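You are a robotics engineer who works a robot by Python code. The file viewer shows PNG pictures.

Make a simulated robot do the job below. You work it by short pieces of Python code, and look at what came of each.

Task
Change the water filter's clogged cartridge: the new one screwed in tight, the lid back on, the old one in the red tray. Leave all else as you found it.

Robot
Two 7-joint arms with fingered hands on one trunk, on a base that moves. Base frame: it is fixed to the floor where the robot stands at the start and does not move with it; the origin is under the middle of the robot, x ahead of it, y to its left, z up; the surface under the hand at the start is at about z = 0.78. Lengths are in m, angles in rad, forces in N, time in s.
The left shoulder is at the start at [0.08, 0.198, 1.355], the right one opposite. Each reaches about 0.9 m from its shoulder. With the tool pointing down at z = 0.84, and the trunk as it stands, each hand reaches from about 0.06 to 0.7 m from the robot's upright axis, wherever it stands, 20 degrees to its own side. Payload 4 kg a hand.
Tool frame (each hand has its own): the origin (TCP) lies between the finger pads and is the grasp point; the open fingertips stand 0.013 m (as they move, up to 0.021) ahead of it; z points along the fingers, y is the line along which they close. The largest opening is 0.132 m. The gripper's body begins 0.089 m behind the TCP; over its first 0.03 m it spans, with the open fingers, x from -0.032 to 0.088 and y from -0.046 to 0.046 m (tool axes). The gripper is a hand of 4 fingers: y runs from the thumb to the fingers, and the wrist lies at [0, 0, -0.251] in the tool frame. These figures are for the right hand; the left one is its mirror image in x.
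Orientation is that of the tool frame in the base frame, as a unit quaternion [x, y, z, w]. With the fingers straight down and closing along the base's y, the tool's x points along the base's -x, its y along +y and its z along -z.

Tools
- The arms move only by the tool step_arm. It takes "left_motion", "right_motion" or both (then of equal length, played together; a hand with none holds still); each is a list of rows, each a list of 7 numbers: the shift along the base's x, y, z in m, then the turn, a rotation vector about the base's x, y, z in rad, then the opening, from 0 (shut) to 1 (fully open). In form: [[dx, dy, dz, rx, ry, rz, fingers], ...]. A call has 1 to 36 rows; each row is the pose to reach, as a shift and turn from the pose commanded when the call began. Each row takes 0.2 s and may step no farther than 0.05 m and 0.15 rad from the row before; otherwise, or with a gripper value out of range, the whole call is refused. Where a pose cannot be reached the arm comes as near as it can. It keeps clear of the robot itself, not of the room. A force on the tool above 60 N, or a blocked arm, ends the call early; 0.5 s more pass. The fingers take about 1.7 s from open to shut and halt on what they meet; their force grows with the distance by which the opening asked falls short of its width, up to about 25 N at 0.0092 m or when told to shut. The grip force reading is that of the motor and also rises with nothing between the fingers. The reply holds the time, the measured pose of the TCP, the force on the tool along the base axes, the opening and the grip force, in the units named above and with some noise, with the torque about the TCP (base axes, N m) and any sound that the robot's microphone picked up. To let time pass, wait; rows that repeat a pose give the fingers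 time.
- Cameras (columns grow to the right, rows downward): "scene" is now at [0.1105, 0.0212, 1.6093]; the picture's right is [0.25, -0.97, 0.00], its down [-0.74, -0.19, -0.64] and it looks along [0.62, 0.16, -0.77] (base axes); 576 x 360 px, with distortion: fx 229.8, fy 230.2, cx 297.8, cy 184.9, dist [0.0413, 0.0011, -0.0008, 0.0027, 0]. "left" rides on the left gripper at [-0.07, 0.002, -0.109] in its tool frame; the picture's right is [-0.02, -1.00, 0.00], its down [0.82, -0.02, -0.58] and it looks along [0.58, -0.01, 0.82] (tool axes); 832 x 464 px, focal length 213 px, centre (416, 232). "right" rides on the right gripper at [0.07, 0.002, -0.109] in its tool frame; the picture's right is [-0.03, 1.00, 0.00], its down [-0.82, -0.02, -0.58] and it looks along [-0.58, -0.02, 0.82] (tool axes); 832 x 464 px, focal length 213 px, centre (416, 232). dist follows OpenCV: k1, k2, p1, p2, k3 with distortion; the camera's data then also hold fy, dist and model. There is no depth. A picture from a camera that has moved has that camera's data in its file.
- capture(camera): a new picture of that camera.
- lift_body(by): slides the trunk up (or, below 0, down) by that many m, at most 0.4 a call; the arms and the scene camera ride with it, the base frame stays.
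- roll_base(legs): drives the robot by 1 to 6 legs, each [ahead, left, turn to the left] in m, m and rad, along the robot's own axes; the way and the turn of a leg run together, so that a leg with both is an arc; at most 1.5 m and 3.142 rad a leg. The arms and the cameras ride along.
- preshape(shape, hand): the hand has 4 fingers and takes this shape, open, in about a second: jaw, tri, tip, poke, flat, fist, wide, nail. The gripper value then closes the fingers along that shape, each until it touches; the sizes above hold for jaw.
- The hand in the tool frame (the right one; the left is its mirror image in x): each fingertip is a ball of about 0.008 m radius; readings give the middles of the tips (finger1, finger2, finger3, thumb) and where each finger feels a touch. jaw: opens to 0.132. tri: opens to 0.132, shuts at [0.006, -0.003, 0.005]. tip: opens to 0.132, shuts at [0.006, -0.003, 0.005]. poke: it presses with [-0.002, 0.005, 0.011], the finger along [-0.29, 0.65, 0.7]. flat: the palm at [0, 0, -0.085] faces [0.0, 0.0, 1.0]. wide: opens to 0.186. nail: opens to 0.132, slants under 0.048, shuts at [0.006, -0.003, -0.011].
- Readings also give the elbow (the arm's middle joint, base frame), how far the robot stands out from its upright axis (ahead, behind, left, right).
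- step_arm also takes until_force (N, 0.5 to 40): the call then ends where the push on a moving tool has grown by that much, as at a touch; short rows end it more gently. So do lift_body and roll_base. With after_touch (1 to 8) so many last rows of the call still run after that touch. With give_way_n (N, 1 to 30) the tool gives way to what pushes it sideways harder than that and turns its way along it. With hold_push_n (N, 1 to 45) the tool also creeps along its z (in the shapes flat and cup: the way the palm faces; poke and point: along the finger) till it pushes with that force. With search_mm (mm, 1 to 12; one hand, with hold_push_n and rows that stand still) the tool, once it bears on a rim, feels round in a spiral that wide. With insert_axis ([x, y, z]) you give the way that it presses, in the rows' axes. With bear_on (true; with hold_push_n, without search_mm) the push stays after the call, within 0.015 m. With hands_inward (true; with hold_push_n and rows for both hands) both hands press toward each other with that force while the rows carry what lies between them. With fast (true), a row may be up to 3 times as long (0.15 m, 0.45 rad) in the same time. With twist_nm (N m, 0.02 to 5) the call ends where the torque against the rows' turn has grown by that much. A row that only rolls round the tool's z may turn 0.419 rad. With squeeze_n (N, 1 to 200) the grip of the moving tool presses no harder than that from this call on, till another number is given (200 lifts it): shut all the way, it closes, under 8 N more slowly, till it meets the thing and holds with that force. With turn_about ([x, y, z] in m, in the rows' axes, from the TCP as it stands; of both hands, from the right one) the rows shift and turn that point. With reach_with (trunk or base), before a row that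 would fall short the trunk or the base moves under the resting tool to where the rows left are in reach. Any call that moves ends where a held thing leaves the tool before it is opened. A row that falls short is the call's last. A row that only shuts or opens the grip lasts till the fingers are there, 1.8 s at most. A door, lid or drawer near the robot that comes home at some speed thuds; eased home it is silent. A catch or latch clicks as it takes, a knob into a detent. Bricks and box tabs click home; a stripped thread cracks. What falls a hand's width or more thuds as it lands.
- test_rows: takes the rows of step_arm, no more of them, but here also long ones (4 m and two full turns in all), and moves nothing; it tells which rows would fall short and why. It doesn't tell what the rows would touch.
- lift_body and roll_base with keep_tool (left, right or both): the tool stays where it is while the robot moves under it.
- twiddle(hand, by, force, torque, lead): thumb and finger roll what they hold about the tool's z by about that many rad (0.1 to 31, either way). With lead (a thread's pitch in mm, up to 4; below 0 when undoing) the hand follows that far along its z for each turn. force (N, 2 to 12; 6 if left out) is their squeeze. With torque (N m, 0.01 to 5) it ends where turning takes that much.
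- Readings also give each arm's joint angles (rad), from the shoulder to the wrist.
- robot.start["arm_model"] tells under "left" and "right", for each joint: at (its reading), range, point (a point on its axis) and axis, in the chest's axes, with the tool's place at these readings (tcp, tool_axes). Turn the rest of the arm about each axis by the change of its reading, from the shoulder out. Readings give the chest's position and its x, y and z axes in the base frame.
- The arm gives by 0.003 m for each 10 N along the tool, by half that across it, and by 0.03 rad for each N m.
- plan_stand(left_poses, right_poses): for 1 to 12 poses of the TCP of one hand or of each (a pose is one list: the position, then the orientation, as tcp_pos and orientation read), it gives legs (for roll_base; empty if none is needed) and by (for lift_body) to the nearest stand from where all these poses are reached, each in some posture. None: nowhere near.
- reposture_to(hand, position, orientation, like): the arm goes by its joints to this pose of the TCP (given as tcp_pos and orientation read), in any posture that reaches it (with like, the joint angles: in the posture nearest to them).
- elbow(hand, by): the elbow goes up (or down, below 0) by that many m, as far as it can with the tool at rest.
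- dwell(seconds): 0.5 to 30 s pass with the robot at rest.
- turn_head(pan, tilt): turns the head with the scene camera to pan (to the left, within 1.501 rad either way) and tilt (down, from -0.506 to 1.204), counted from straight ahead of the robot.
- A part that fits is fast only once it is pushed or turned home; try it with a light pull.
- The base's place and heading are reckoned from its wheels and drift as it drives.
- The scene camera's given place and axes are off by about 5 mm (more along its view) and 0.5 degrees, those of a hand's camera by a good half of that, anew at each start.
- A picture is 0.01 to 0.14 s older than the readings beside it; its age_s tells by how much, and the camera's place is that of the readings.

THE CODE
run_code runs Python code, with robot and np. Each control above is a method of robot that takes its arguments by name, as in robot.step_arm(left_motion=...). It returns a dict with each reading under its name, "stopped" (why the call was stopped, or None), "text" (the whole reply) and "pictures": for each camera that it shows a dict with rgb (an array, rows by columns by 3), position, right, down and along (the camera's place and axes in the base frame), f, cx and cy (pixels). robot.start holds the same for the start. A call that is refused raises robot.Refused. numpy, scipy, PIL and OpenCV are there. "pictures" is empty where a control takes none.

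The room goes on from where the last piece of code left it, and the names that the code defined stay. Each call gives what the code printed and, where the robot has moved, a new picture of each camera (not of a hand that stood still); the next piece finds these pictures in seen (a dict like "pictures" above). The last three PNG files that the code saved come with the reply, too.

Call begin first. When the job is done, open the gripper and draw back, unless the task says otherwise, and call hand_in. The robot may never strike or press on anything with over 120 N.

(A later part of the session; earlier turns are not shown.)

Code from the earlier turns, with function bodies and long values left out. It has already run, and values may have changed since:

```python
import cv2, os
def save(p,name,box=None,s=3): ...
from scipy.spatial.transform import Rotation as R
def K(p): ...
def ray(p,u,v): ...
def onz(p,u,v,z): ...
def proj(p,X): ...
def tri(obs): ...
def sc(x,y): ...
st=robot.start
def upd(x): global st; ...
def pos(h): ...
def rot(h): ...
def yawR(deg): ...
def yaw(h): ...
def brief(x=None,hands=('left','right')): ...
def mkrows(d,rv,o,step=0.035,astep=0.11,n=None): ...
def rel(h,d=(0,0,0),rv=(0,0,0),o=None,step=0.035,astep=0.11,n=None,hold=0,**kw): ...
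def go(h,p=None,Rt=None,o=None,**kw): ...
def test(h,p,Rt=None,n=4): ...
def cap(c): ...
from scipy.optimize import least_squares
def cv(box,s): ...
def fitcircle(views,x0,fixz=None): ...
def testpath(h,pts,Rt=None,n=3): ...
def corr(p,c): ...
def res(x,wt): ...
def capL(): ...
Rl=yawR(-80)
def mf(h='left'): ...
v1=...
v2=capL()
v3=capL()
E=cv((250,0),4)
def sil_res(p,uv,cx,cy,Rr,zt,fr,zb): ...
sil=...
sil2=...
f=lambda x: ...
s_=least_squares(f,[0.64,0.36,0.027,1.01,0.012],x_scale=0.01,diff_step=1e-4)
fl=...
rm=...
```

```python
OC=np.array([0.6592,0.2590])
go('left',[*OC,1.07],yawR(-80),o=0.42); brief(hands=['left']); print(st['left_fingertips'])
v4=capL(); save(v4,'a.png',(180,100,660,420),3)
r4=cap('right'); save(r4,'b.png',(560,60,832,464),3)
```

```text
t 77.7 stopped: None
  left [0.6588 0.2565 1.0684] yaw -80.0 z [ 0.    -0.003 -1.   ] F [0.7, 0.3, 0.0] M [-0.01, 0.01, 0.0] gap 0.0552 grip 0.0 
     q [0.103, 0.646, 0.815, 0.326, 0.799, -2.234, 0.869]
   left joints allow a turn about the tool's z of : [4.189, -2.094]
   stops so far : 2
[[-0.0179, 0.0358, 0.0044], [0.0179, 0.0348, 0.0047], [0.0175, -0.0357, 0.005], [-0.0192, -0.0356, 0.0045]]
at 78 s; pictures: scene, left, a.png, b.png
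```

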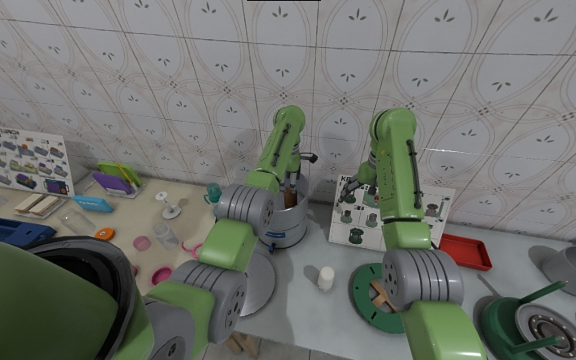

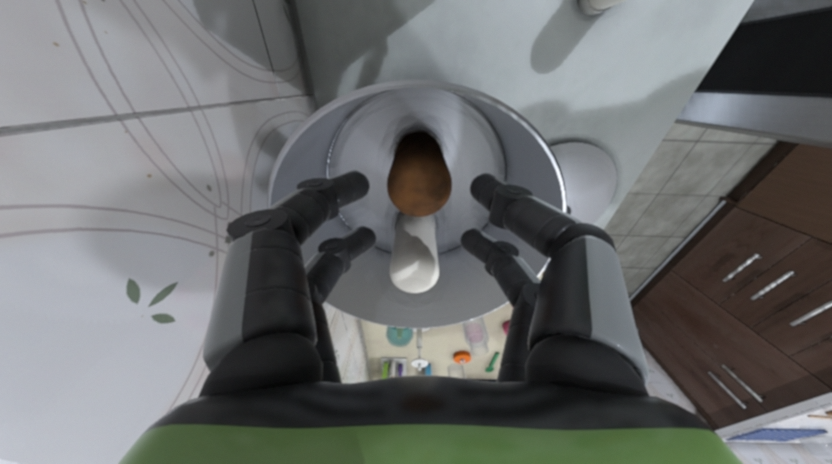

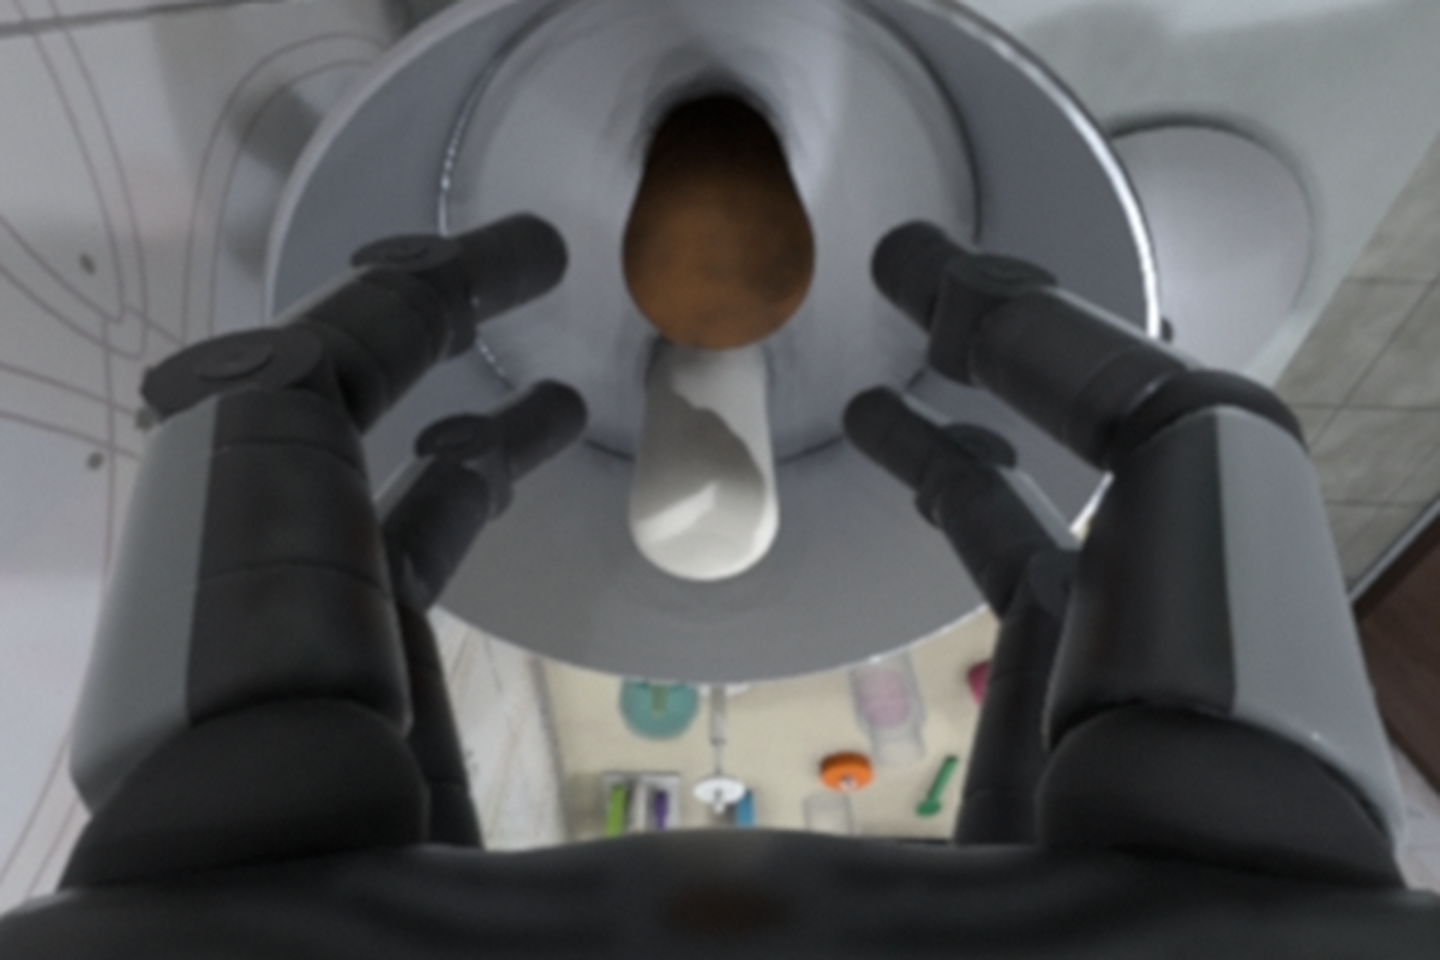

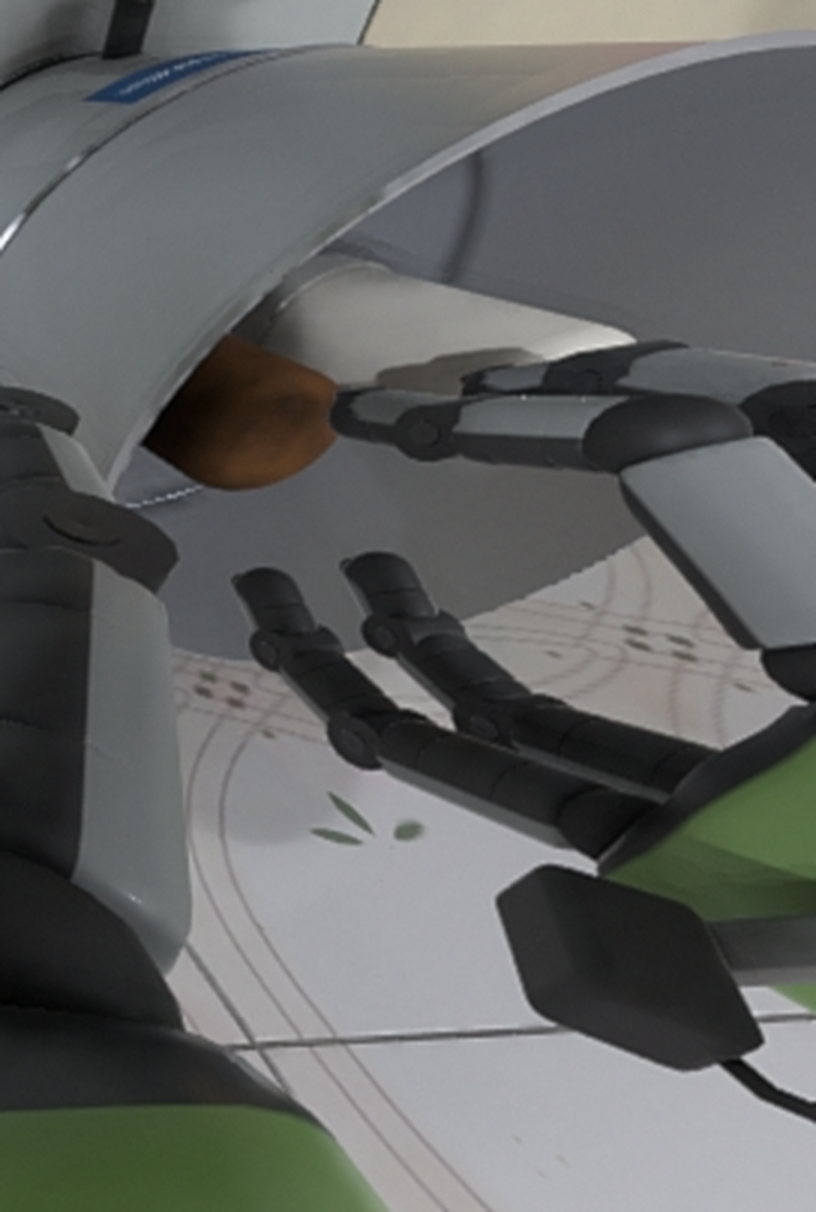

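```python
G=cv((180,100),3)
def intool(p,uv,xp,h='left'):
    o,r_=ray(p,*uv); Ri=rot(h).inv(); o=Ri.apply(o-pos(h)); r_=Ri.apply(r_)
    X=o+r_*(xp-o[0])/r_[0]; return X
for nm,q,xp in [('DIP c',(405,252),-0.028),('DIP out',(352,262),-0.027),('PIP c',(238,358),-0.029),('PIP out',(140,390),-0.028),('mid out',(280,322),-0.02),('prox out',(72,770),-0.02),('th DIP',(1000,268),-0.028),('th DIP out',(1056,280),-0.027),('th mid',(1180,368),-0.02),('th PIP out',(1305,440),-0.02),('th prox',(1400,830),-0.02)]:
    X=intool(v4,G(*q),xp); print(nm,X,np.hypot(X[0],X[1]).round(4))
```

```text
DIP c [-0.028   0.0436 -0.0246] 0.0518
DIP out [-0.027   0.0503 -0.0261] 0.0571
PIP c [-0.029   0.0479 -0.0536] 0.056
PIP out [-0.028   0.0545 -0.0579] 0.0613
mid out [-0.02    0.0599 -0.0305] 0.0631
prox out [-0.02    0.0413 -0.0869] 0.0459
th DIP [-0.028  -0.037  -0.0239] 0.0464
th DIP out [-0.027  -0.0445 -0.025 ] 0.0521
th mid [-0.02   -0.0584 -0.0356] 0.0617
th PIP out [-0.02   -0.0635 -0.0502] 0.0666
th prox [-0.02   -0.0397 -0.0888] 0.0445
at 78 s; pictures: none, as the robot has not moved
```

```python
def avg(h,n=3):
    ps=[];qs=[];fs=[];ms=[]
    for i in range(n):
        upd(robot.dwell(seconds=0.5)); ps.append(pos(h)); qs.append(st[h+'_orientation']); fs.append(st[h+'_mean force']); ms.append(st[h+'_moment'])
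    return np.mean(ps,0),R.from_quat(qs).mean(),np.mean(fs,0),np.mean(ms,0)
def fine(h,p,Rt,it=2,**kw):
    for i in range(it):
        pp,rr_,f_,m_=avg(h,2)
        d=np.array(p)-pp; rv=(Rt*rr_.inv()).as_rotvec()
        if np.linalg.norm(d)<0.0006 and np.linalg.norm(rv)<0.005: break
        rel(h,d,rv,hold=1,**kw)
    pp,rr_,f_,m_=avg(h,2); print('fine',pp,rr_.apply([0,0,1]),f_)
go('left',[*OC,1.06],yawR(-200)); fine('left',[*OC,1.055],yawR(-200))
v5=capL()
rel('left',[0,0,-0.04],step=0.005,until_force=3); brief(hands=['left'])
print(avg('left'))
```

```text
fine [0.6597 0.2591 1.0549] [ 0.  0. -1.] [ 0.025 -0.095  0.01 ]
t 88.7 stopped: None
  left [0.66   0.2575 1.0153] yaw 160.0 z [ 0.  0. -1.] F [-0.9, 2.3, -0.6] M [-0.02, -0.04, 0.0] gap 0.0547 grip 0.0 
     q [0.103, 0.679, 0.445, 0.661, 0.798, -2.232, -1.227]
   left_touch : [None, [0.0216, 0.0586, -0.0242], None, None]
   left joints allow a turn about the tool's z of : [1.745, -4.363]
   stops so far : 2
(array([0.6602, 0.2576, 1.0155]), Rotation.from_matrix(array([[ 0.9393, -0.3432, -0.0007],
                            [-0.3432, -0.9392, -0.0039],
                            [ 0.0007,  0.0039, -1.    ]])), array([ 0.3   ,  1.8767, -0.1733]), array([-0.04, -0.01,  0.04]))
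at 90 s; pictures: scene, left
```

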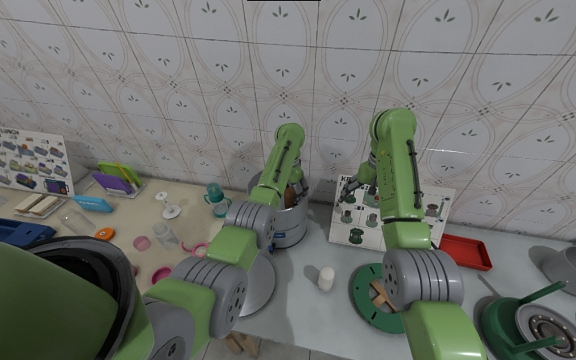

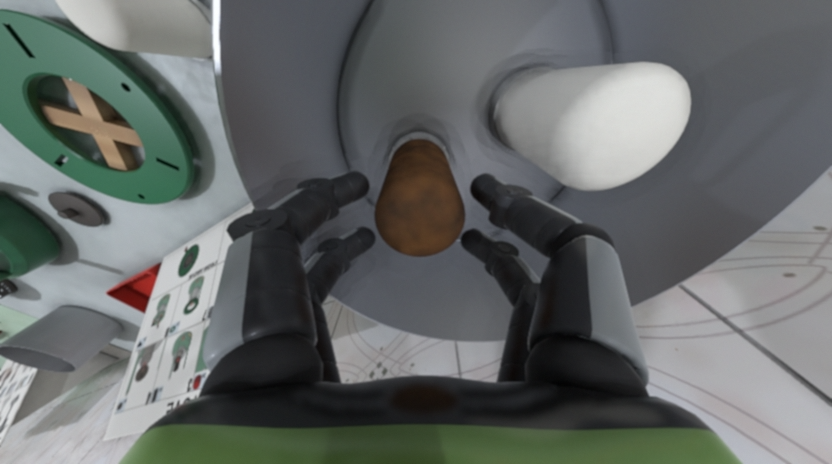

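```python
rel('left',[-0.0005,0.001,0.002],n=1)
rel('left',o=0.0,hold=2,squeeze_n=25); brief(hands=['left']); print(st['left_fingertips'])
print(avg('left'))
```

```text
t 92.9 stopped: None
  left [0.6587 0.2592 1.0172] yaw 159.9 z [-0.002 -0.002 -1.   ] F [1.2, 0.2, 0.1] M [0.04, -0.01, 0.03] gap 0.034 grip 18.0 
     q [0.105, 0.674, 0.456, 0.661, 0.803, -2.243, -1.222]
   left_mean force : [0.09, 0.15, 0.15]
   left_touch : [[-0.0156, 0.0195, 0.0054], [0.0151, 0.0189, 0.005], [0.0156, -0.0193, 0.0047], [-0.0163, -0.0208, 0.0043]]
   right_mean force : [0.01, 0.16, -0.01]
   left joints allow a turn about the tool's z of : [1.745, -4.363]
   stops so far : 2
[[-0.0183, 0.0241, 0.0049], [0.018, 0.0231, 0.0034], [0.0182, -0.0233, 0.0047], [-0.0197, -0.0247, 0.005]]
(array([0.6587, 0.2593, 1.0173]), Rotation.from_matrix(array([[ 0.9388, -0.3445, -0.0023],
                            [-0.3445, -0.9388, -0.0016],
                            [-0.0016,  0.0023, -1.    ]])), array([-0.1833, -0.6367,  0.2033]), array([0.0367, 0.0033, 0.0167]))
at 94 s; pictures: scene, left
```

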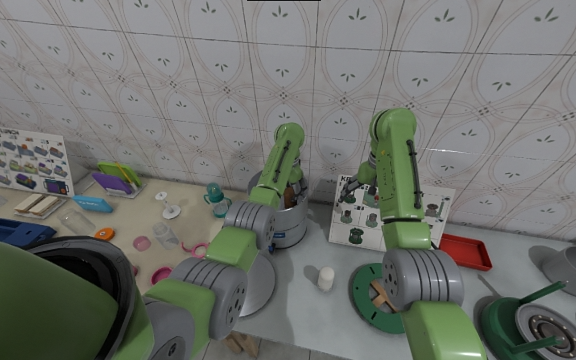

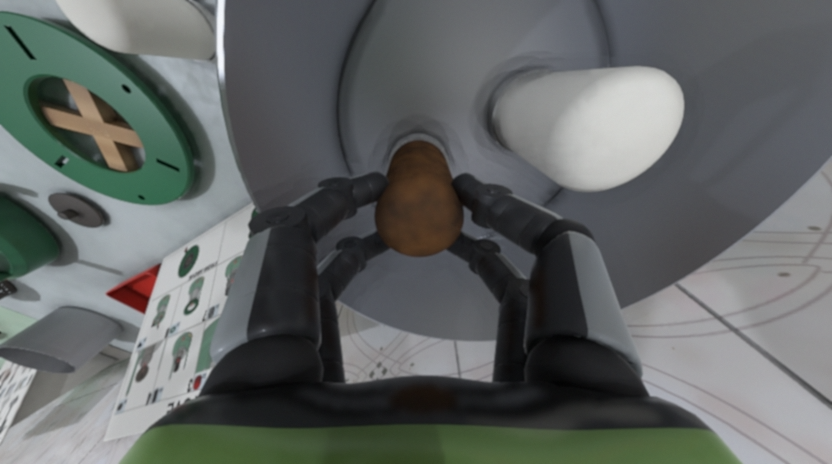

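```python
grip_old=(pos('left').copy(),rot('left'))
ref_r=cap('right'); ref_l=capL()
def line(h='left'):
    print(pos(h),'yaw %.1f'%yaw(h),'F',st.get(h+'_mean force',st[h+'_wrist_force']),'M',st[h+'_moment'],'gap',st[h+'_finger_gap'],'g',st[h+'_grip_force'],st['stopped'] or '', [ (k,st[k]) for k in st if 'sound' in k or 'heard' in k])
for i in range(5):
    rel('left',rv=[0,0,0.07],n=2,hold=2,twist_nm=1.2); line()
    if st['stopped']: break
r5=cap('right')
im=np.hstack([ref_r['rgb'][20:300,500:832],r5['rgb'][20:300,500:832]]); save(im,'a.png',None,2.2)
print(st['text'])
```

```text
[0.6588 0.2595 1.0172] yaw 163.4 F [0.06, -1.03, -1.58] M [-0.02, -0.03, -0.25] gap 0.034 g 25.3  []
[0.6593 0.2592 1.0168] yaw 167.5 F [0.72, -1.1, -2.88] M [-0.01, 0.05, -0.26] gap 0.034 g 24.9  []
[0.6592 0.2592 1.0168] yaw 171.3 F [2.5, -0.64, -3.25] M [0.02, 0.0, -0.23] gap 0.034 g 24.9  []
[0.659  0.2592 1.0168] yaw 175.8 F [2.09, -1.0, -3.33] M [-0.01, 0.02, -0.2] gap 0.034 g 24.7  []
[0.6591 0.2593 1.0169] yaw 179.5 F [0.24, -1.08, -3.4] M [0.01, -0.01, -0.15] gap 0.034 g 25.2  []
time: 99.6
left_tcp_pos: [0.6591, 0.2593, 1.0169]
left_orientation: [1.0, -0.004, -0.002, 0.002]
left_wrist_force: [1.6, -0.8, -2.8]
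left_mean force: [0.24, -1.08, -3.4]
left_moment: [0.01, -0.01, -0.15]
left_finger_gap: 0.034
left_grip_force: 25.2
left_shape: jaw
left_fingertips: [[-0.0183, 0.0241, 0.0049], [0.0183, 0.0232, 0.0037], [0.0182, -0.0233, 0.0047], [-0.0192, -0.0238, 0.0035]]
left_touch: [[-0.015, 0.0201, 0.0051], [0.0156, 0.0189, 0.005], [0.016, -0.0194, 0.0053], [-0.0154, -0.0197, 0.0045]]
left_joint angles: [0.106, 0.661, 0.508, 0.607, 0.792, -2.22, -0.897]
left_elbow: [0.3501, 0.2276, 1.2447]
right_tcp_pos: [0.6076, -0.0097, 1.1356]
right_orientation: [0.0, 1.0, -0.001, -0.001]
right_wrist_force: [0.0, 0.9, -0.1]
right_mean force: [-0.18, -0.27, -0.02]
right_moment: [-0.03, 0.0, -0.05]
right_finger_gap: 0.1317
right_grip_force: 0.1
right_shape: jaw
right_fingertips: [[0.0178, 0.0737, 0.005], [-0.0182, 0.0743, 0.0048], [-0.0176, -0.0739, 0.0049], [0.0178, -0.0735, 0.004]]
right_joint angles: [-0.344, 0.618, 0.754, 0.698, 1.817, 2.89, 0.59]
right_elbow: [0.3337, -0.1092, 1.2745]
left joints allow a turn about the tool's z of: [2.094, -4.014]
trunk travel left (down, up): [-0.82, 0.02]
robot x, y, heading: [-0.0019, -0.0009, 0.0]
stands out: [0.721, 0.275, 0.324, 0.283]
chest position: [0.0061, 0.0005, 1.4099]
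chest axes: [[1.0, 0.0, -0.0048], [0.0, 1.0, -0.0009], [0.0048, 0.0009, 1.0]]
head pan, tilt: [0.351, 0.801]
stops so far: 2
at 100 s; pictures: scene, left, a.png
```

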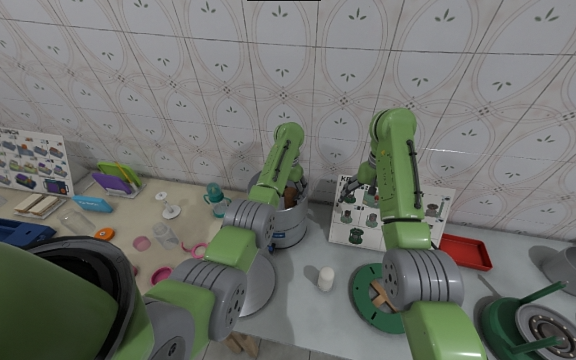

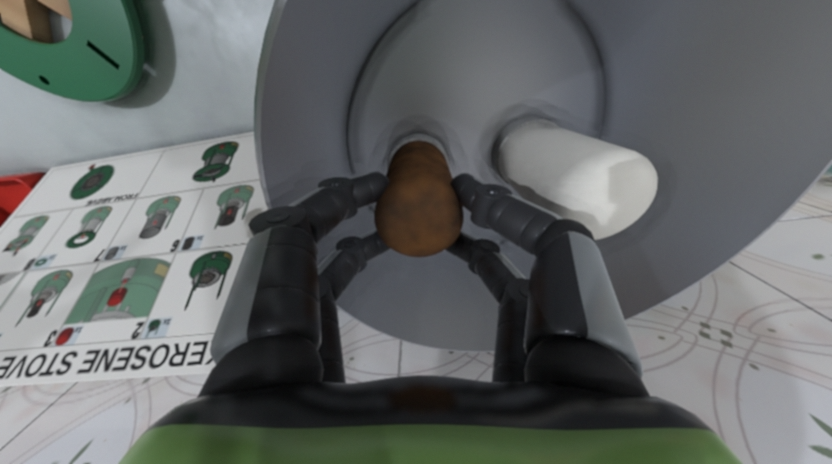

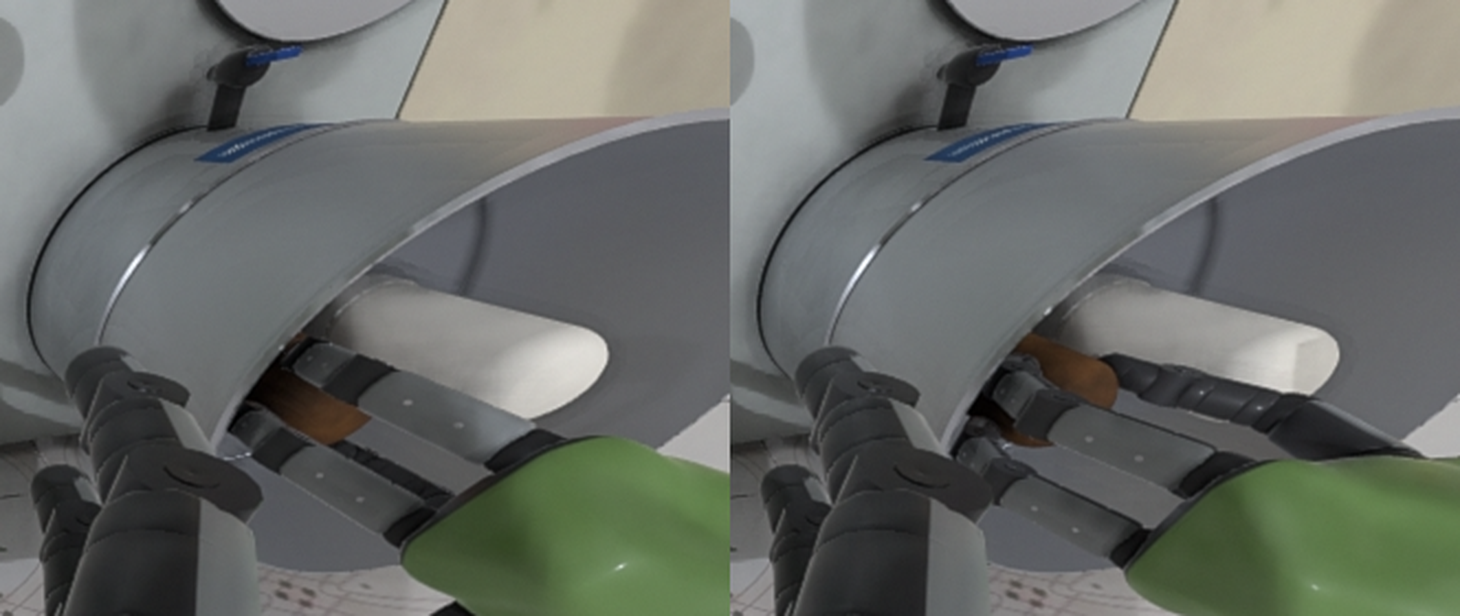

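```python
log=[]
def turnstep(da,fz,h='left',twist=0.6,n=2,kz=0.00025,kxy=0.00012,lead=0.0):
    F_=mf(h)
    d=np.array([kxy*F_[0],kxy*F_[1],np.clip(kz*(F_[2]-fz),-0.0015,0.0015)+lead*da/(2*np.pi)])
    rel(h,d,[0,0,da],n=n,hold=3,twist_nm=twist)
    if h+'_mean force' not in st: 
        s0=st['stopped']; upd(robot.dwell(seconds=0.5)); st['stopped']=s0
    line(h); log.append((pos(h),yaw(h),mf(h),st[h+'_moment']))
for i in range(12):
    turnstep(0.3,-3.0)
    if st['stopped'] or np.hypot(*mf()[:2])>8: break
brief(hands=['left'])
```

```text
[0.6589 0.2594 1.017 ] yaw -163.0 F [0.27, -1.44, -2.74] M [-0.01, -0.01, -0.01] gap 0.034 g 24.9  []
[0.6599 0.2599 1.019 ] yaw -145.7 F [0.41, -0.59, -4.1] M [-0.06, 0.02, 0.02] gap 0.034 g 25.2  []
[0.659  0.2591 1.0174] yaw -128.6 F [0.44, -1.07, -3.72] M [-0.03, -0.06, 0.0] gap 0.034 g 25.2  []
[0.6594 0.2593 1.0175] yaw -111.2 F [0.72, 0.2, -2.91] M [0.01, -0.01, -0.01] gap 0.0336 g 24.9  []
[0.6592 0.2593 1.0176] yaw -94.1 F [-0.35, 0.59, -3.12] M [-0.02, -0.03, -0.03] gap 0.0336 g 25.1  []
[0.6594 0.2592 1.0176] yaw -76.8 F [-2.12, 0.85, -2.28] M [0.0, -0.05, -0.03] gap 0.0336 g 25.3  []
[0.6589 0.2591 1.0178] yaw -59.9 F [1.43, 0.07, -2.34] M [0.02, -0.09, -0.04] gap 0.0336 g 24.6  []
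[0.6585 0.2603 1.0179] yaw -42.6 F [-1.13, -1.08, -0.4] M [0.01, -0.06, -0.05] gap 0.0337 g 17.8  []
[0.6583 0.2602 1.0179] yaw -25.3 F [-1.71, -1.31, -0.53] M [0.06, -0.05, -0.04] gap 0.0339 g 25.5  []
[0.6594 0.2588 1.0192] yaw -8.0 F [0.07, -1.6, -3.06] M [0.05, -0.02, 0.01] gap 0.0334 g 24.7  []
[0.6598 0.2586 1.0194] yaw 9.2 F [0.1, -1.38, -3.24] M [0.04, -0.04, 0.05] gap 0.0335 g 25.0  []
[0.6595 0.2583 1.0196] yaw 26.1 F [0.0, -1.4, -3.33] M [0.02, -0.09, -0.02] gap 0.0335 g 24.9  []
t 115.6 stopped: None
  left [0.6595 0.2583 1.0196] yaw 26.1 z [-0.004  0.001 -1.   ] F [-0.6, -0.9, -3.6] M [0.02, -0.09, -0.02] gap 0.0335 grip 24.9 
     q [0.105, 0.663, 0.885, 0.021, 0.613, -1.906, 2.536]
   left_mean force : [0.0, -1.4, -3.33]
   left_touch : [[-0.0154, 0.0205, 0.0047], [0.0162, 0.019, 0.0049], [0.0161, -0.0191, 0.0052], [-0.0161, -0.0199, 0.0034]]
   right_mean force : [0.07, -0.14, -0.06]
   left joints allow a turn about the tool's z of : [5.76, -0.349]
   stops so far : 2
at 116 s; pictures: scene, left
```

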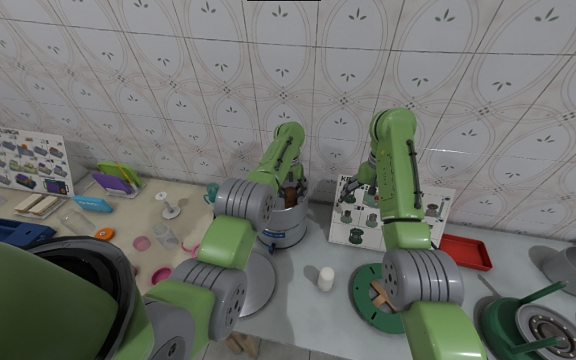

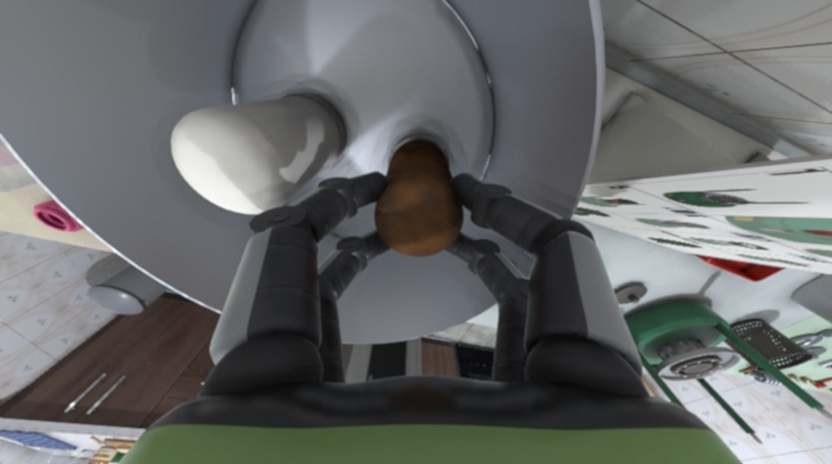

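```python
for i in range(3):
    rel('left',[0,0,0.001],n=1,hold=4); line()
    if mf()[2]<-5.5: break
```

```text
[0.6595 0.2583 1.0195] yaw 26.1 F [0.29, -1.22, -3.55] M [0.06, 0.0, -0.01] gap 0.0335 g 25.1  []
[0.6602 0.2596 1.0197] yaw 26.3 F [-0.23, 0.26, -7.59] M [0.01, -0.06, 0.04] gap 0.0336 g 25.0  []
at 119 s; pictures: scene
```

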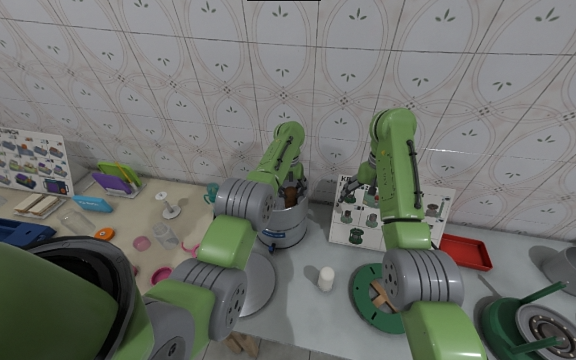

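```python
def spin(h,da,d=(0,0,0)):
    # pure roll about the vertical, in pieces
    rel(h,d,[0,0,da],astep=0.14) if abs(da)<=4.9 else (rel(h,np.array(d)/2,[0,0,da/2],astep=0.14),rel(h,np.array(d)/2,[0,0,da/2],astep=0.14))
def regrip(da,z,xy,o=0.39,sq=25):
    y1=yaw('left')+np.degrees(da)
    rel('left',o=o,hold=1)
    rel('left',[0,0,0.032],step=0.012)
    spin('left',da)
    fine('left',[*xy,z+0.025],yawR(y1),it=1)
    rel('left',[0,0,-0.025],step=0.005,until_force=4); 
    if st['stopped']: line(); return False
    fine('left',[*xy,z],yawR(y1),it=1)
    rel('left',o=0.0,hold=3,squeeze_n=sq); line(); print(st.get('left_touch'))
    return True
rel('left',[0,0,-0.002],n=1,hold=3); line()
OC=np.array([0.6592,0.2593])
regrip(-np.radians(290),1.0185,OC); brief(hands=['left'])
```

```text
[0.6597 0.2586 1.0189] yaw 26.1 F [0.07, -1.06, -7.91] M [0.09, -0.06, 0.02] gap 0.0333 g 25.3  []
fine [0.6603 0.2597 1.0428] [-0.0013 -0.0015 -1.    ] [-0.1    0.105 -0.225]
fine [0.6578 0.2592 1.0184] [ 0.0024  0.0086 -1.    ] [ 0.31  -0.025 -0.18 ]
[0.6597 0.2604 1.0169] yaw 95.9 F [0.03, 0.13, 0.05] M [0.01, -0.01, 0.02] gap 0.0347 g 17.6  []
[[-0.0162, 0.0185, 0.0058], [0.015, 0.0204, 0.0044], [0.0153, -0.0207, 0.0055], [-0.0162, -0.0205, 0.0033]]
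t 140.6 stopped: None
  left [0.6597 0.2604 1.0169] yaw 95.9 z [ 0.004  0.007 -1.   ] F [0.4, -0.4, 0.5] M [0.01, -0.01, 0.02] gap 0.0347 grip 17.6 
     q [0.103, 0.696, 0.372, 0.75, 0.822, -2.283, -2.314]
   left_mean force : [0.03, 0.13, 0.05]
   left_touch : [[-0.0162, 0.0185, 0.0058], [0.015, 0.0204, 0.0044], [0.0153, -0.0207, 0.0055], [-0.0162, -0.0205, 0.0033]]
   right_mean force : [0.1, 0.14, -0.2]
   left joints allow a turn about the tool's z of : [0.698, -5.411]
   stops so far : 2
at 141 s; pictures: scene, left
```

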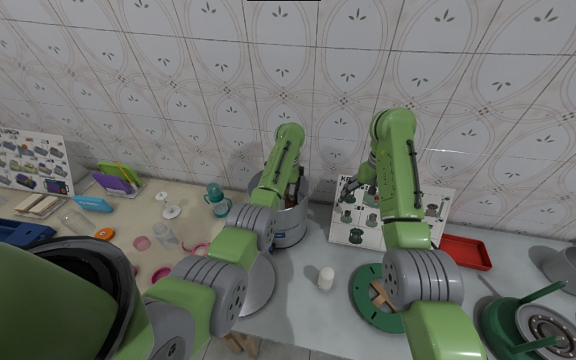

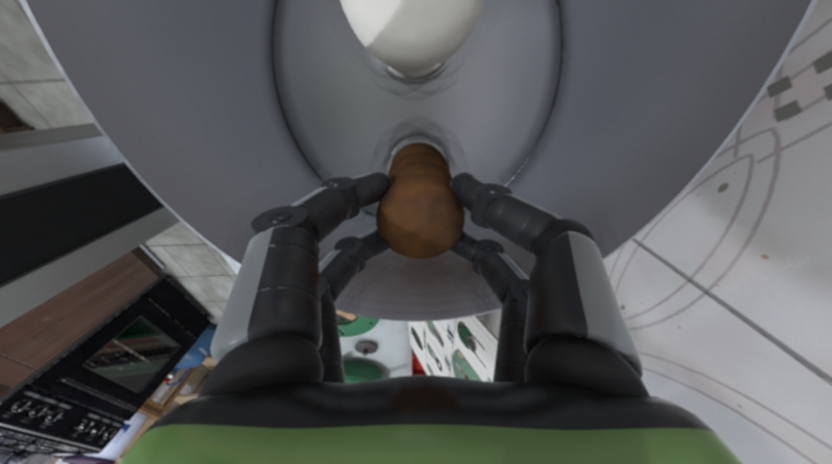

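```python
z0=pos('left')[2]
for i in range(16):
    turnstep(0.3,-4.0,lead=0.003)
    if st['stopped'] or np.hypot(*mf()[:2])>8 or pos('left')[2]-z0>0.008: break
brief(hands=['left'])
```

```text
[0.6596 0.2602 1.0171] yaw 112.7 F [0.33, -1.27, -0.06] M [-0.04, -0.04, -0.01] gap 0.0347 g 17.8  []
[0.6597 0.2601 1.0171] yaw 130.4 F [-0.15, -1.38, -2.91] M [-0.06, -0.01, 0.01] gap 0.0345 g 25.3  []
[0.6602 0.26   1.0173] yaw 147.5 F [-0.23, -1.95, -3.34] M [-0.05, -0.06, 0.02] gap 0.0345 g 24.5  []
[0.6583 0.2588 1.0186] yaw 164.7 F [-0.29, -1.9, -3.41] M [-0.03, -0.01, 0.05] gap 0.0345 g 25.2  []
[0.6583 0.2589 1.0189] yaw -178.2 F [0.29, -2.74, -3.1] M [-0.05, -0.09, -0.04] gap 0.0345 g 25.0  []
[0.6586 0.2587 1.019 ] yaw -161.1 F [0.18, -1.86, -3.76] M [-0.06, -0.07, -0.03] gap 0.0345 g 25.1  []
[0.6588 0.2585 1.0191] yaw -143.7 F [0.01, -1.89, -3.75] M [-0.01, -0.06, 0.03] gap 0.0344 g 25.3  []
[0.6598 0.259  1.02  ] yaw -126.5 F [-0.36, -1.52, -3.76] M [-0.02, -0.11, 0.02] gap 0.0344 g 24.9  []
[0.6602 0.2587 1.0198] yaw -109.3 F [0.35, 0.39, -4.38] M [0.08, -0.09, 0.03] gap 0.0344 g 25.2  []
[0.6602 0.2591 1.0205] yaw -92.4 F [0.45, 0.29, -4.42] M [0.04, -0.06, -0.02] gap 0.0344 g 25.2  []
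[0.6608 0.2596 1.0202] yaw -74.9 F [0.47, -0.95, -3.63] M [0.04, -0.1, -0.03] gap 0.0341 g 24.9  []
[0.6608 0.2585 1.0203] yaw -57.9 F [-0.12, 0.83, -4.69] M [0.07, -0.01, -0.01] gap 0.0341 g 24.8  []
[0.6589 0.2596 1.0205] yaw -40.6 F [0.18, -0.51, -3.87] M [0.06, -0.02, -0.04] gap 0.0341 g 25.0  []
[0.66   0.2599 1.0204] yaw -23.4 F [0.07, 0.07, -4.3] M [0.04, -0.02, 0.0] gap 0.0341 g 24.9  []
[0.6613 0.258  1.0201] yaw -6.2 F [-0.13, 1.64, -4.94] M [0.07, 0.03, 0.0] gap 0.0341 g 25.3  []
[0.6591 0.2593 1.0192] yaw 10.7 F [-0.02, 0.77, -4.55] M [0.03, 0.01, 0.0] gap 0.0341 g 24.9  []
t 163.6 stopped: None
  left [0.6591 0.2593 1.0192] yaw 10.7 z [ 0.    -0.002 -1.   ] F [-0.1, 1.1, -4.1] M [0.03, 0.01, 0.0] gap 0.0341 grip 24.9 
     q [0.105, 0.656, 0.895, 0.021, 0.616, -1.909, 2.269]
   left_mean force : [-0.02, 0.77, -4.55]
   left_touch : [[-0.0154, 0.0188, 0.0047], [0.0165, 0.0199, 0.0044], [0.0155, -0.0211, 0.0049], [-0.0165, -0.0204, 0.0044]]
   right_mean force : [0.22, -0.17, -0.16]
   left joints allow a turn about the tool's z of : [5.585, -0.698]
   stops so far : 2
at 164 s; pictures: scene, left
```

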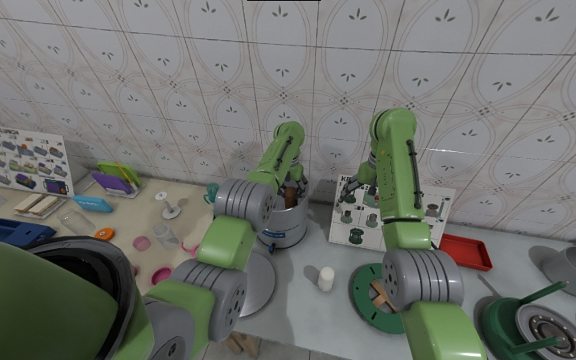

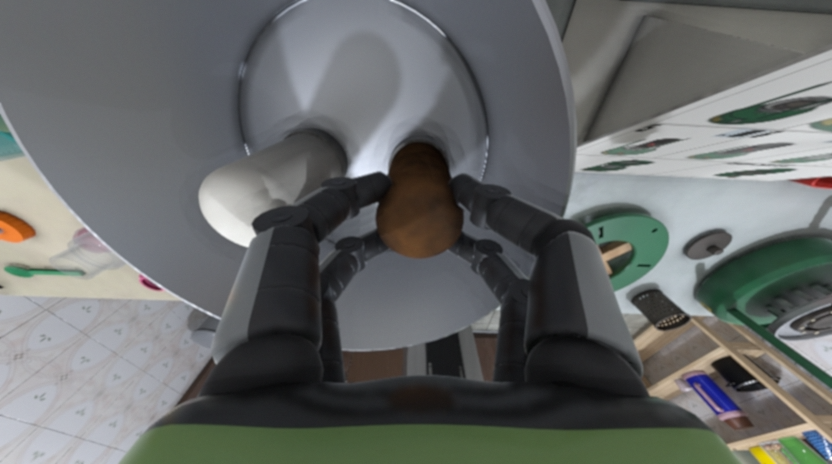

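```python
def pulltest():
    zz=pos('left')[2]; n=0
    for i in range(5):
        rel('left',[0,0,0.001],n=1,hold=4); line(); n+=1
        if mf()[2]<-6.5: 
            rel('left',[0,0,-0.001*n-0.001],n=1,hold=3); line(); return True
    return False
held=pulltest(); print('held',held)
if held:
    regrip(-np.radians(280),1.021,OC); brief(hands=['left'])
```

```text
[0.6596 0.2601 1.0215] yaw 10.9 F [-0.45, 0.56, -9.36] M [-0.03, -0.01, 0.01] gap 0.0341 g 24.8  []
[0.6586 0.2578 1.0192] yaw 10.8 F [0.07, 0.48, -8.38] M [0.09, 0.03, 0.0] gap 0.0341 g 25.5  []
held True
fine [0.6585 0.2606 1.0476] [-0.      0.0028 -1.    ] [ 0.015 -0.26   0.02 ]
fine [0.6592 0.2586 1.0222] [-0.      0.0028 -1.    ] [-0.155 -0.04   0.275]
[0.6597 0.2587 1.0217] yaw 90.8 F [0.2, -0.21, 0.08] M [-0.01, 0.05, -0.03] gap 0.0332 g 24.9  []
[[-0.0152, 0.02, 0.0035], [0.0155, 0.02, 0.0034], [0.0154, -0.0202, 0.0045], [-0.0154, -0.019, 0.0037]]
t 185.9 stopped: None
  left [0.6597 0.2587 1.0217] yaw 90.8 z [-0.001  0.001 -1.   ] F [1.0, -1.4, 0.1] M [-0.01, 0.05, -0.03] gap 0.0332 grip 24.9 
     q [0.103, 0.693, 0.387, 0.742, 0.836, -2.295, -2.395]
   left_mean force : [0.2, -0.21, 0.08]
   left_touch : [[-0.0152, 0.02, 0.0035], [0.0155, 0.02, 0.0034], [0.0154, -0.0202, 0.0045], [-0.0154, -0.019, 0.0037]]
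   right_mean force : [-0.04, 0.04, 0.06]
   left joints allow a turn about the tool's z of : [0.524, -5.585]
   stops so far : 2
at 186 s; pictures: scene, left
```

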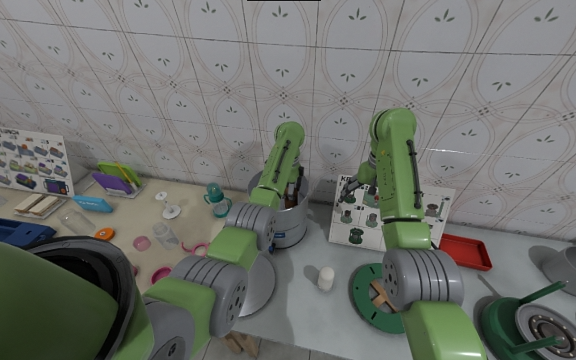

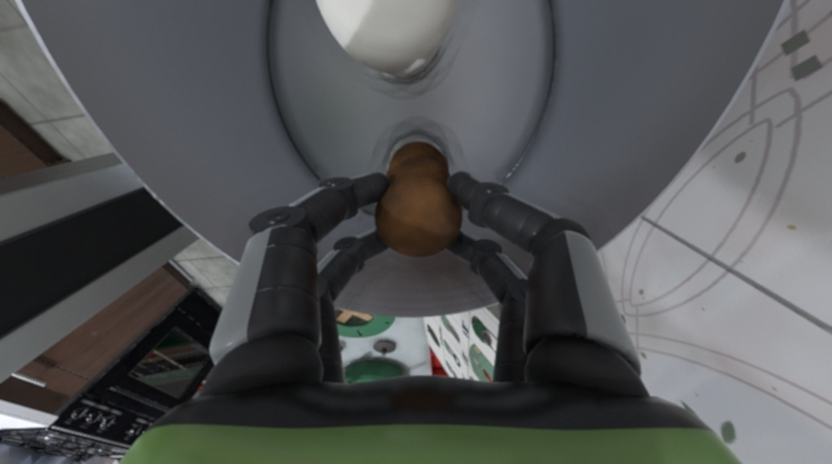

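```python
z0=pos('left')[2]
for i in range(17):
    turnstep(0.3,-4.5,lead=0.003)
    if st['stopped'] or np.hypot(*mf()[:2])>8 or pos('left')[2]-z0>0.008: break
brief(hands=['left'])
```

```text
[0.6597 0.2588 1.0219] yaw 108.1 F [-0.19, -1.39, -2.61] M [-0.01, -0.01, -0.03] gap 0.0332 g 25.0  []
[0.6592 0.2589 1.022 ] yaw 125.1 F [0.81, -1.33, -3.98] M [0.0, 0.03, -0.03] gap 0.0332 g 24.9  []
[0.6595 0.2588 1.0221] yaw 142.3 F [0.84, -1.08, -4.11] M [0.0, -0.01, -0.03] gap 0.0331 g 25.1  []
[0.6595 0.2587 1.0222] yaw 159.5 F [0.13, -1.56, -4.26] M [0.0, 0.02, 0.01] gap 0.0331 g 24.9  []
[0.6585 0.2591 1.0222] yaw 176.9 F [-0.17, 0.15, -4.56] M [0.03, 0.0, -0.01] gap 0.0331 g 24.9  []
[0.6587 0.2592 1.0225] yaw -166.1 F [-1.14, -1.66, -4.28] M [0.01, 0.04, 0.03] gap 0.0331 g 24.4  []
[0.6583 0.259  1.0227] yaw -149.0 F [0.13, -1.61, -4.58] M [-0.01, 0.01, -0.01] gap 0.033 g 25.0  []
[0.6581 0.2586 1.023 ] yaw -131.7 F [-0.09, 0.25, -5.92] M [0.03, -0.03, 0.02] gap 0.033 g 24.5  []
[0.6577 0.2582 1.023 ] yaw -114.5 F [0.42, -1.17, -4.85] M [-0.03, 0.02, -0.07] gap 0.033 g 24.9  []
[0.6599 0.2573 1.0232] yaw -97.3 F [0.28, -1.45, -4.39] M [-0.05, -0.06, 0.02] gap 0.033 g 24.6  []
[0.6601 0.2572 1.0233] yaw -80.0 F [0.43, -1.23, -4.63] M [-0.03, 0.0, 0.01] gap 0.033 g 25.0  []
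[0.6592 0.2573 1.0227] yaw -62.8 F [-0.32, -1.5, -4.62] M [-0.01, -0.04, 0.03] gap 0.033 g 24.9  []
[0.6589 0.2571 1.0228] yaw -45.8 F [0.43, -1.45, -4.42] M [-0.04, -0.02, 0.0] gap 0.0331 g 24.8  []
[0.6592 0.2573 1.0228] yaw -28.6 F [-0.1, -1.0, -4.28] M [0.03, -0.02, -0.01] gap 0.0331 g 24.8  []
[0.6593 0.2578 1.0221] yaw -11.2 F [0.47, -0.89, -4.34] M [0.04, -0.06, -0.01] gap 0.0331 g 25.6  []
[0.6598 0.2578 1.0222] yaw 5.8 F [-0.21, 0.85, -5.42] M [0.06, -0.04, -0.03] gap 0.0331 g 25.3  []
[0.66   0.2579 1.0229] yaw 23.1 F [-0.28, 2.33, -6.74] M [0.07, -0.04, -0.01] gap 0.0331 g 25.2  []
t 211.0 stopped: None
  left [0.66   0.2579 1.0229] yaw 23.1 z [-0.001 -0.004 -1.   ] F [-0.5, 2.0, -6.5] M [0.07, -0.04, -0.01] gap 0.0331 grip 25.2 
     q [0.103, 0.661, 0.895, 0.023, 0.623, -1.92, 2.491]
   left_mean force : [-0.28, 2.33, -6.74]
   left_touch : [[-0.0149, 0.0201, 0.004], [0.0163, 0.0208, 0.0034], [0.0149, -0.0209, 0.0037], [-0.0149, -0.0184, 0.0047]]
   right_mean force : [-0.19, -0.03, -0.14]
   left joints allow a turn about the tool's z of : [5.76, -0.524]
   stops so far : 2
at 211 s; pictures: scene, left
```

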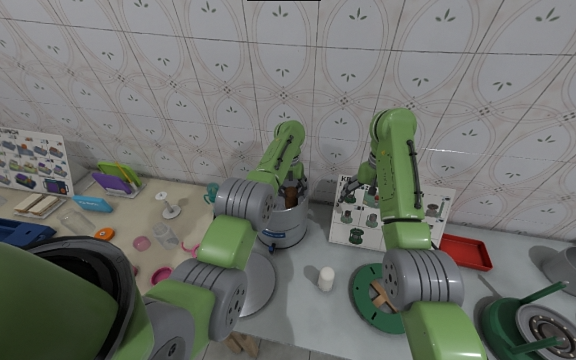

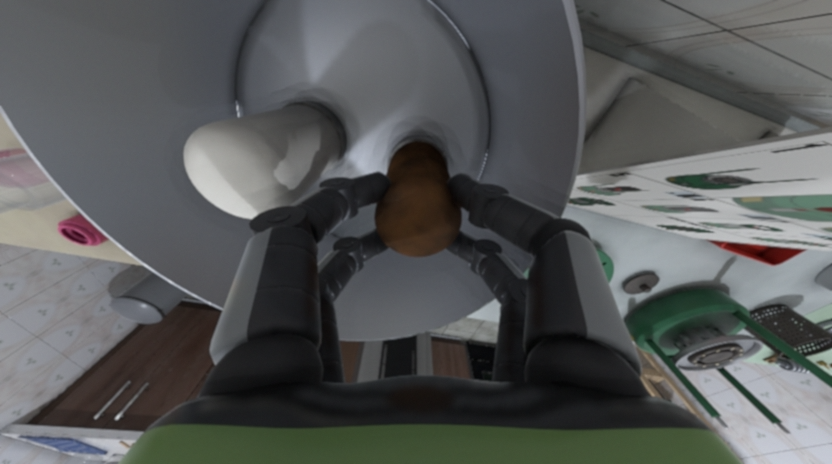

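```python
rel('left',[0,0,-0.001],n=1,hold=2)
rel('left',o=0.39,hold=1); rel('left',[0,0,0.048],step=0.012)
go('left',[*OC,1.07],yawR(-80)); 
r6=cap('right'); v6=capL()
im=np.hstack([r4['rgb'][110:260,580:780],r6['rgb'][110:260,580:780]]); save(im,'a.png',None,4)
def brownmask(p):
    a=cv2.GaussianBlur(p['rgb'],(3,3),0).astype(float); return (a[...,0]-a[...,2]>0.35*a[...,0])&(a[...,0]>25)
for p in (r4,r6):
    m=brownmask(p)[110:260,580:780]; ys,xs=np.nonzero(m); print(xs.max()+580,ys.max()+110,m.sum(),p['position'])
print(proj(r6,[[0.659,0.259,1.03],[0.659,0.259,1.035]]))
```

```text
671 222 1744 [ 0.5378 -0.0073  1.2441]
673 224 1859 [ 0.5388 -0.0074  1.2433]
[[655.477  204.7476]
 [659.627  206.8861]]
at 220 s; pictures: scene, left, a.png
```

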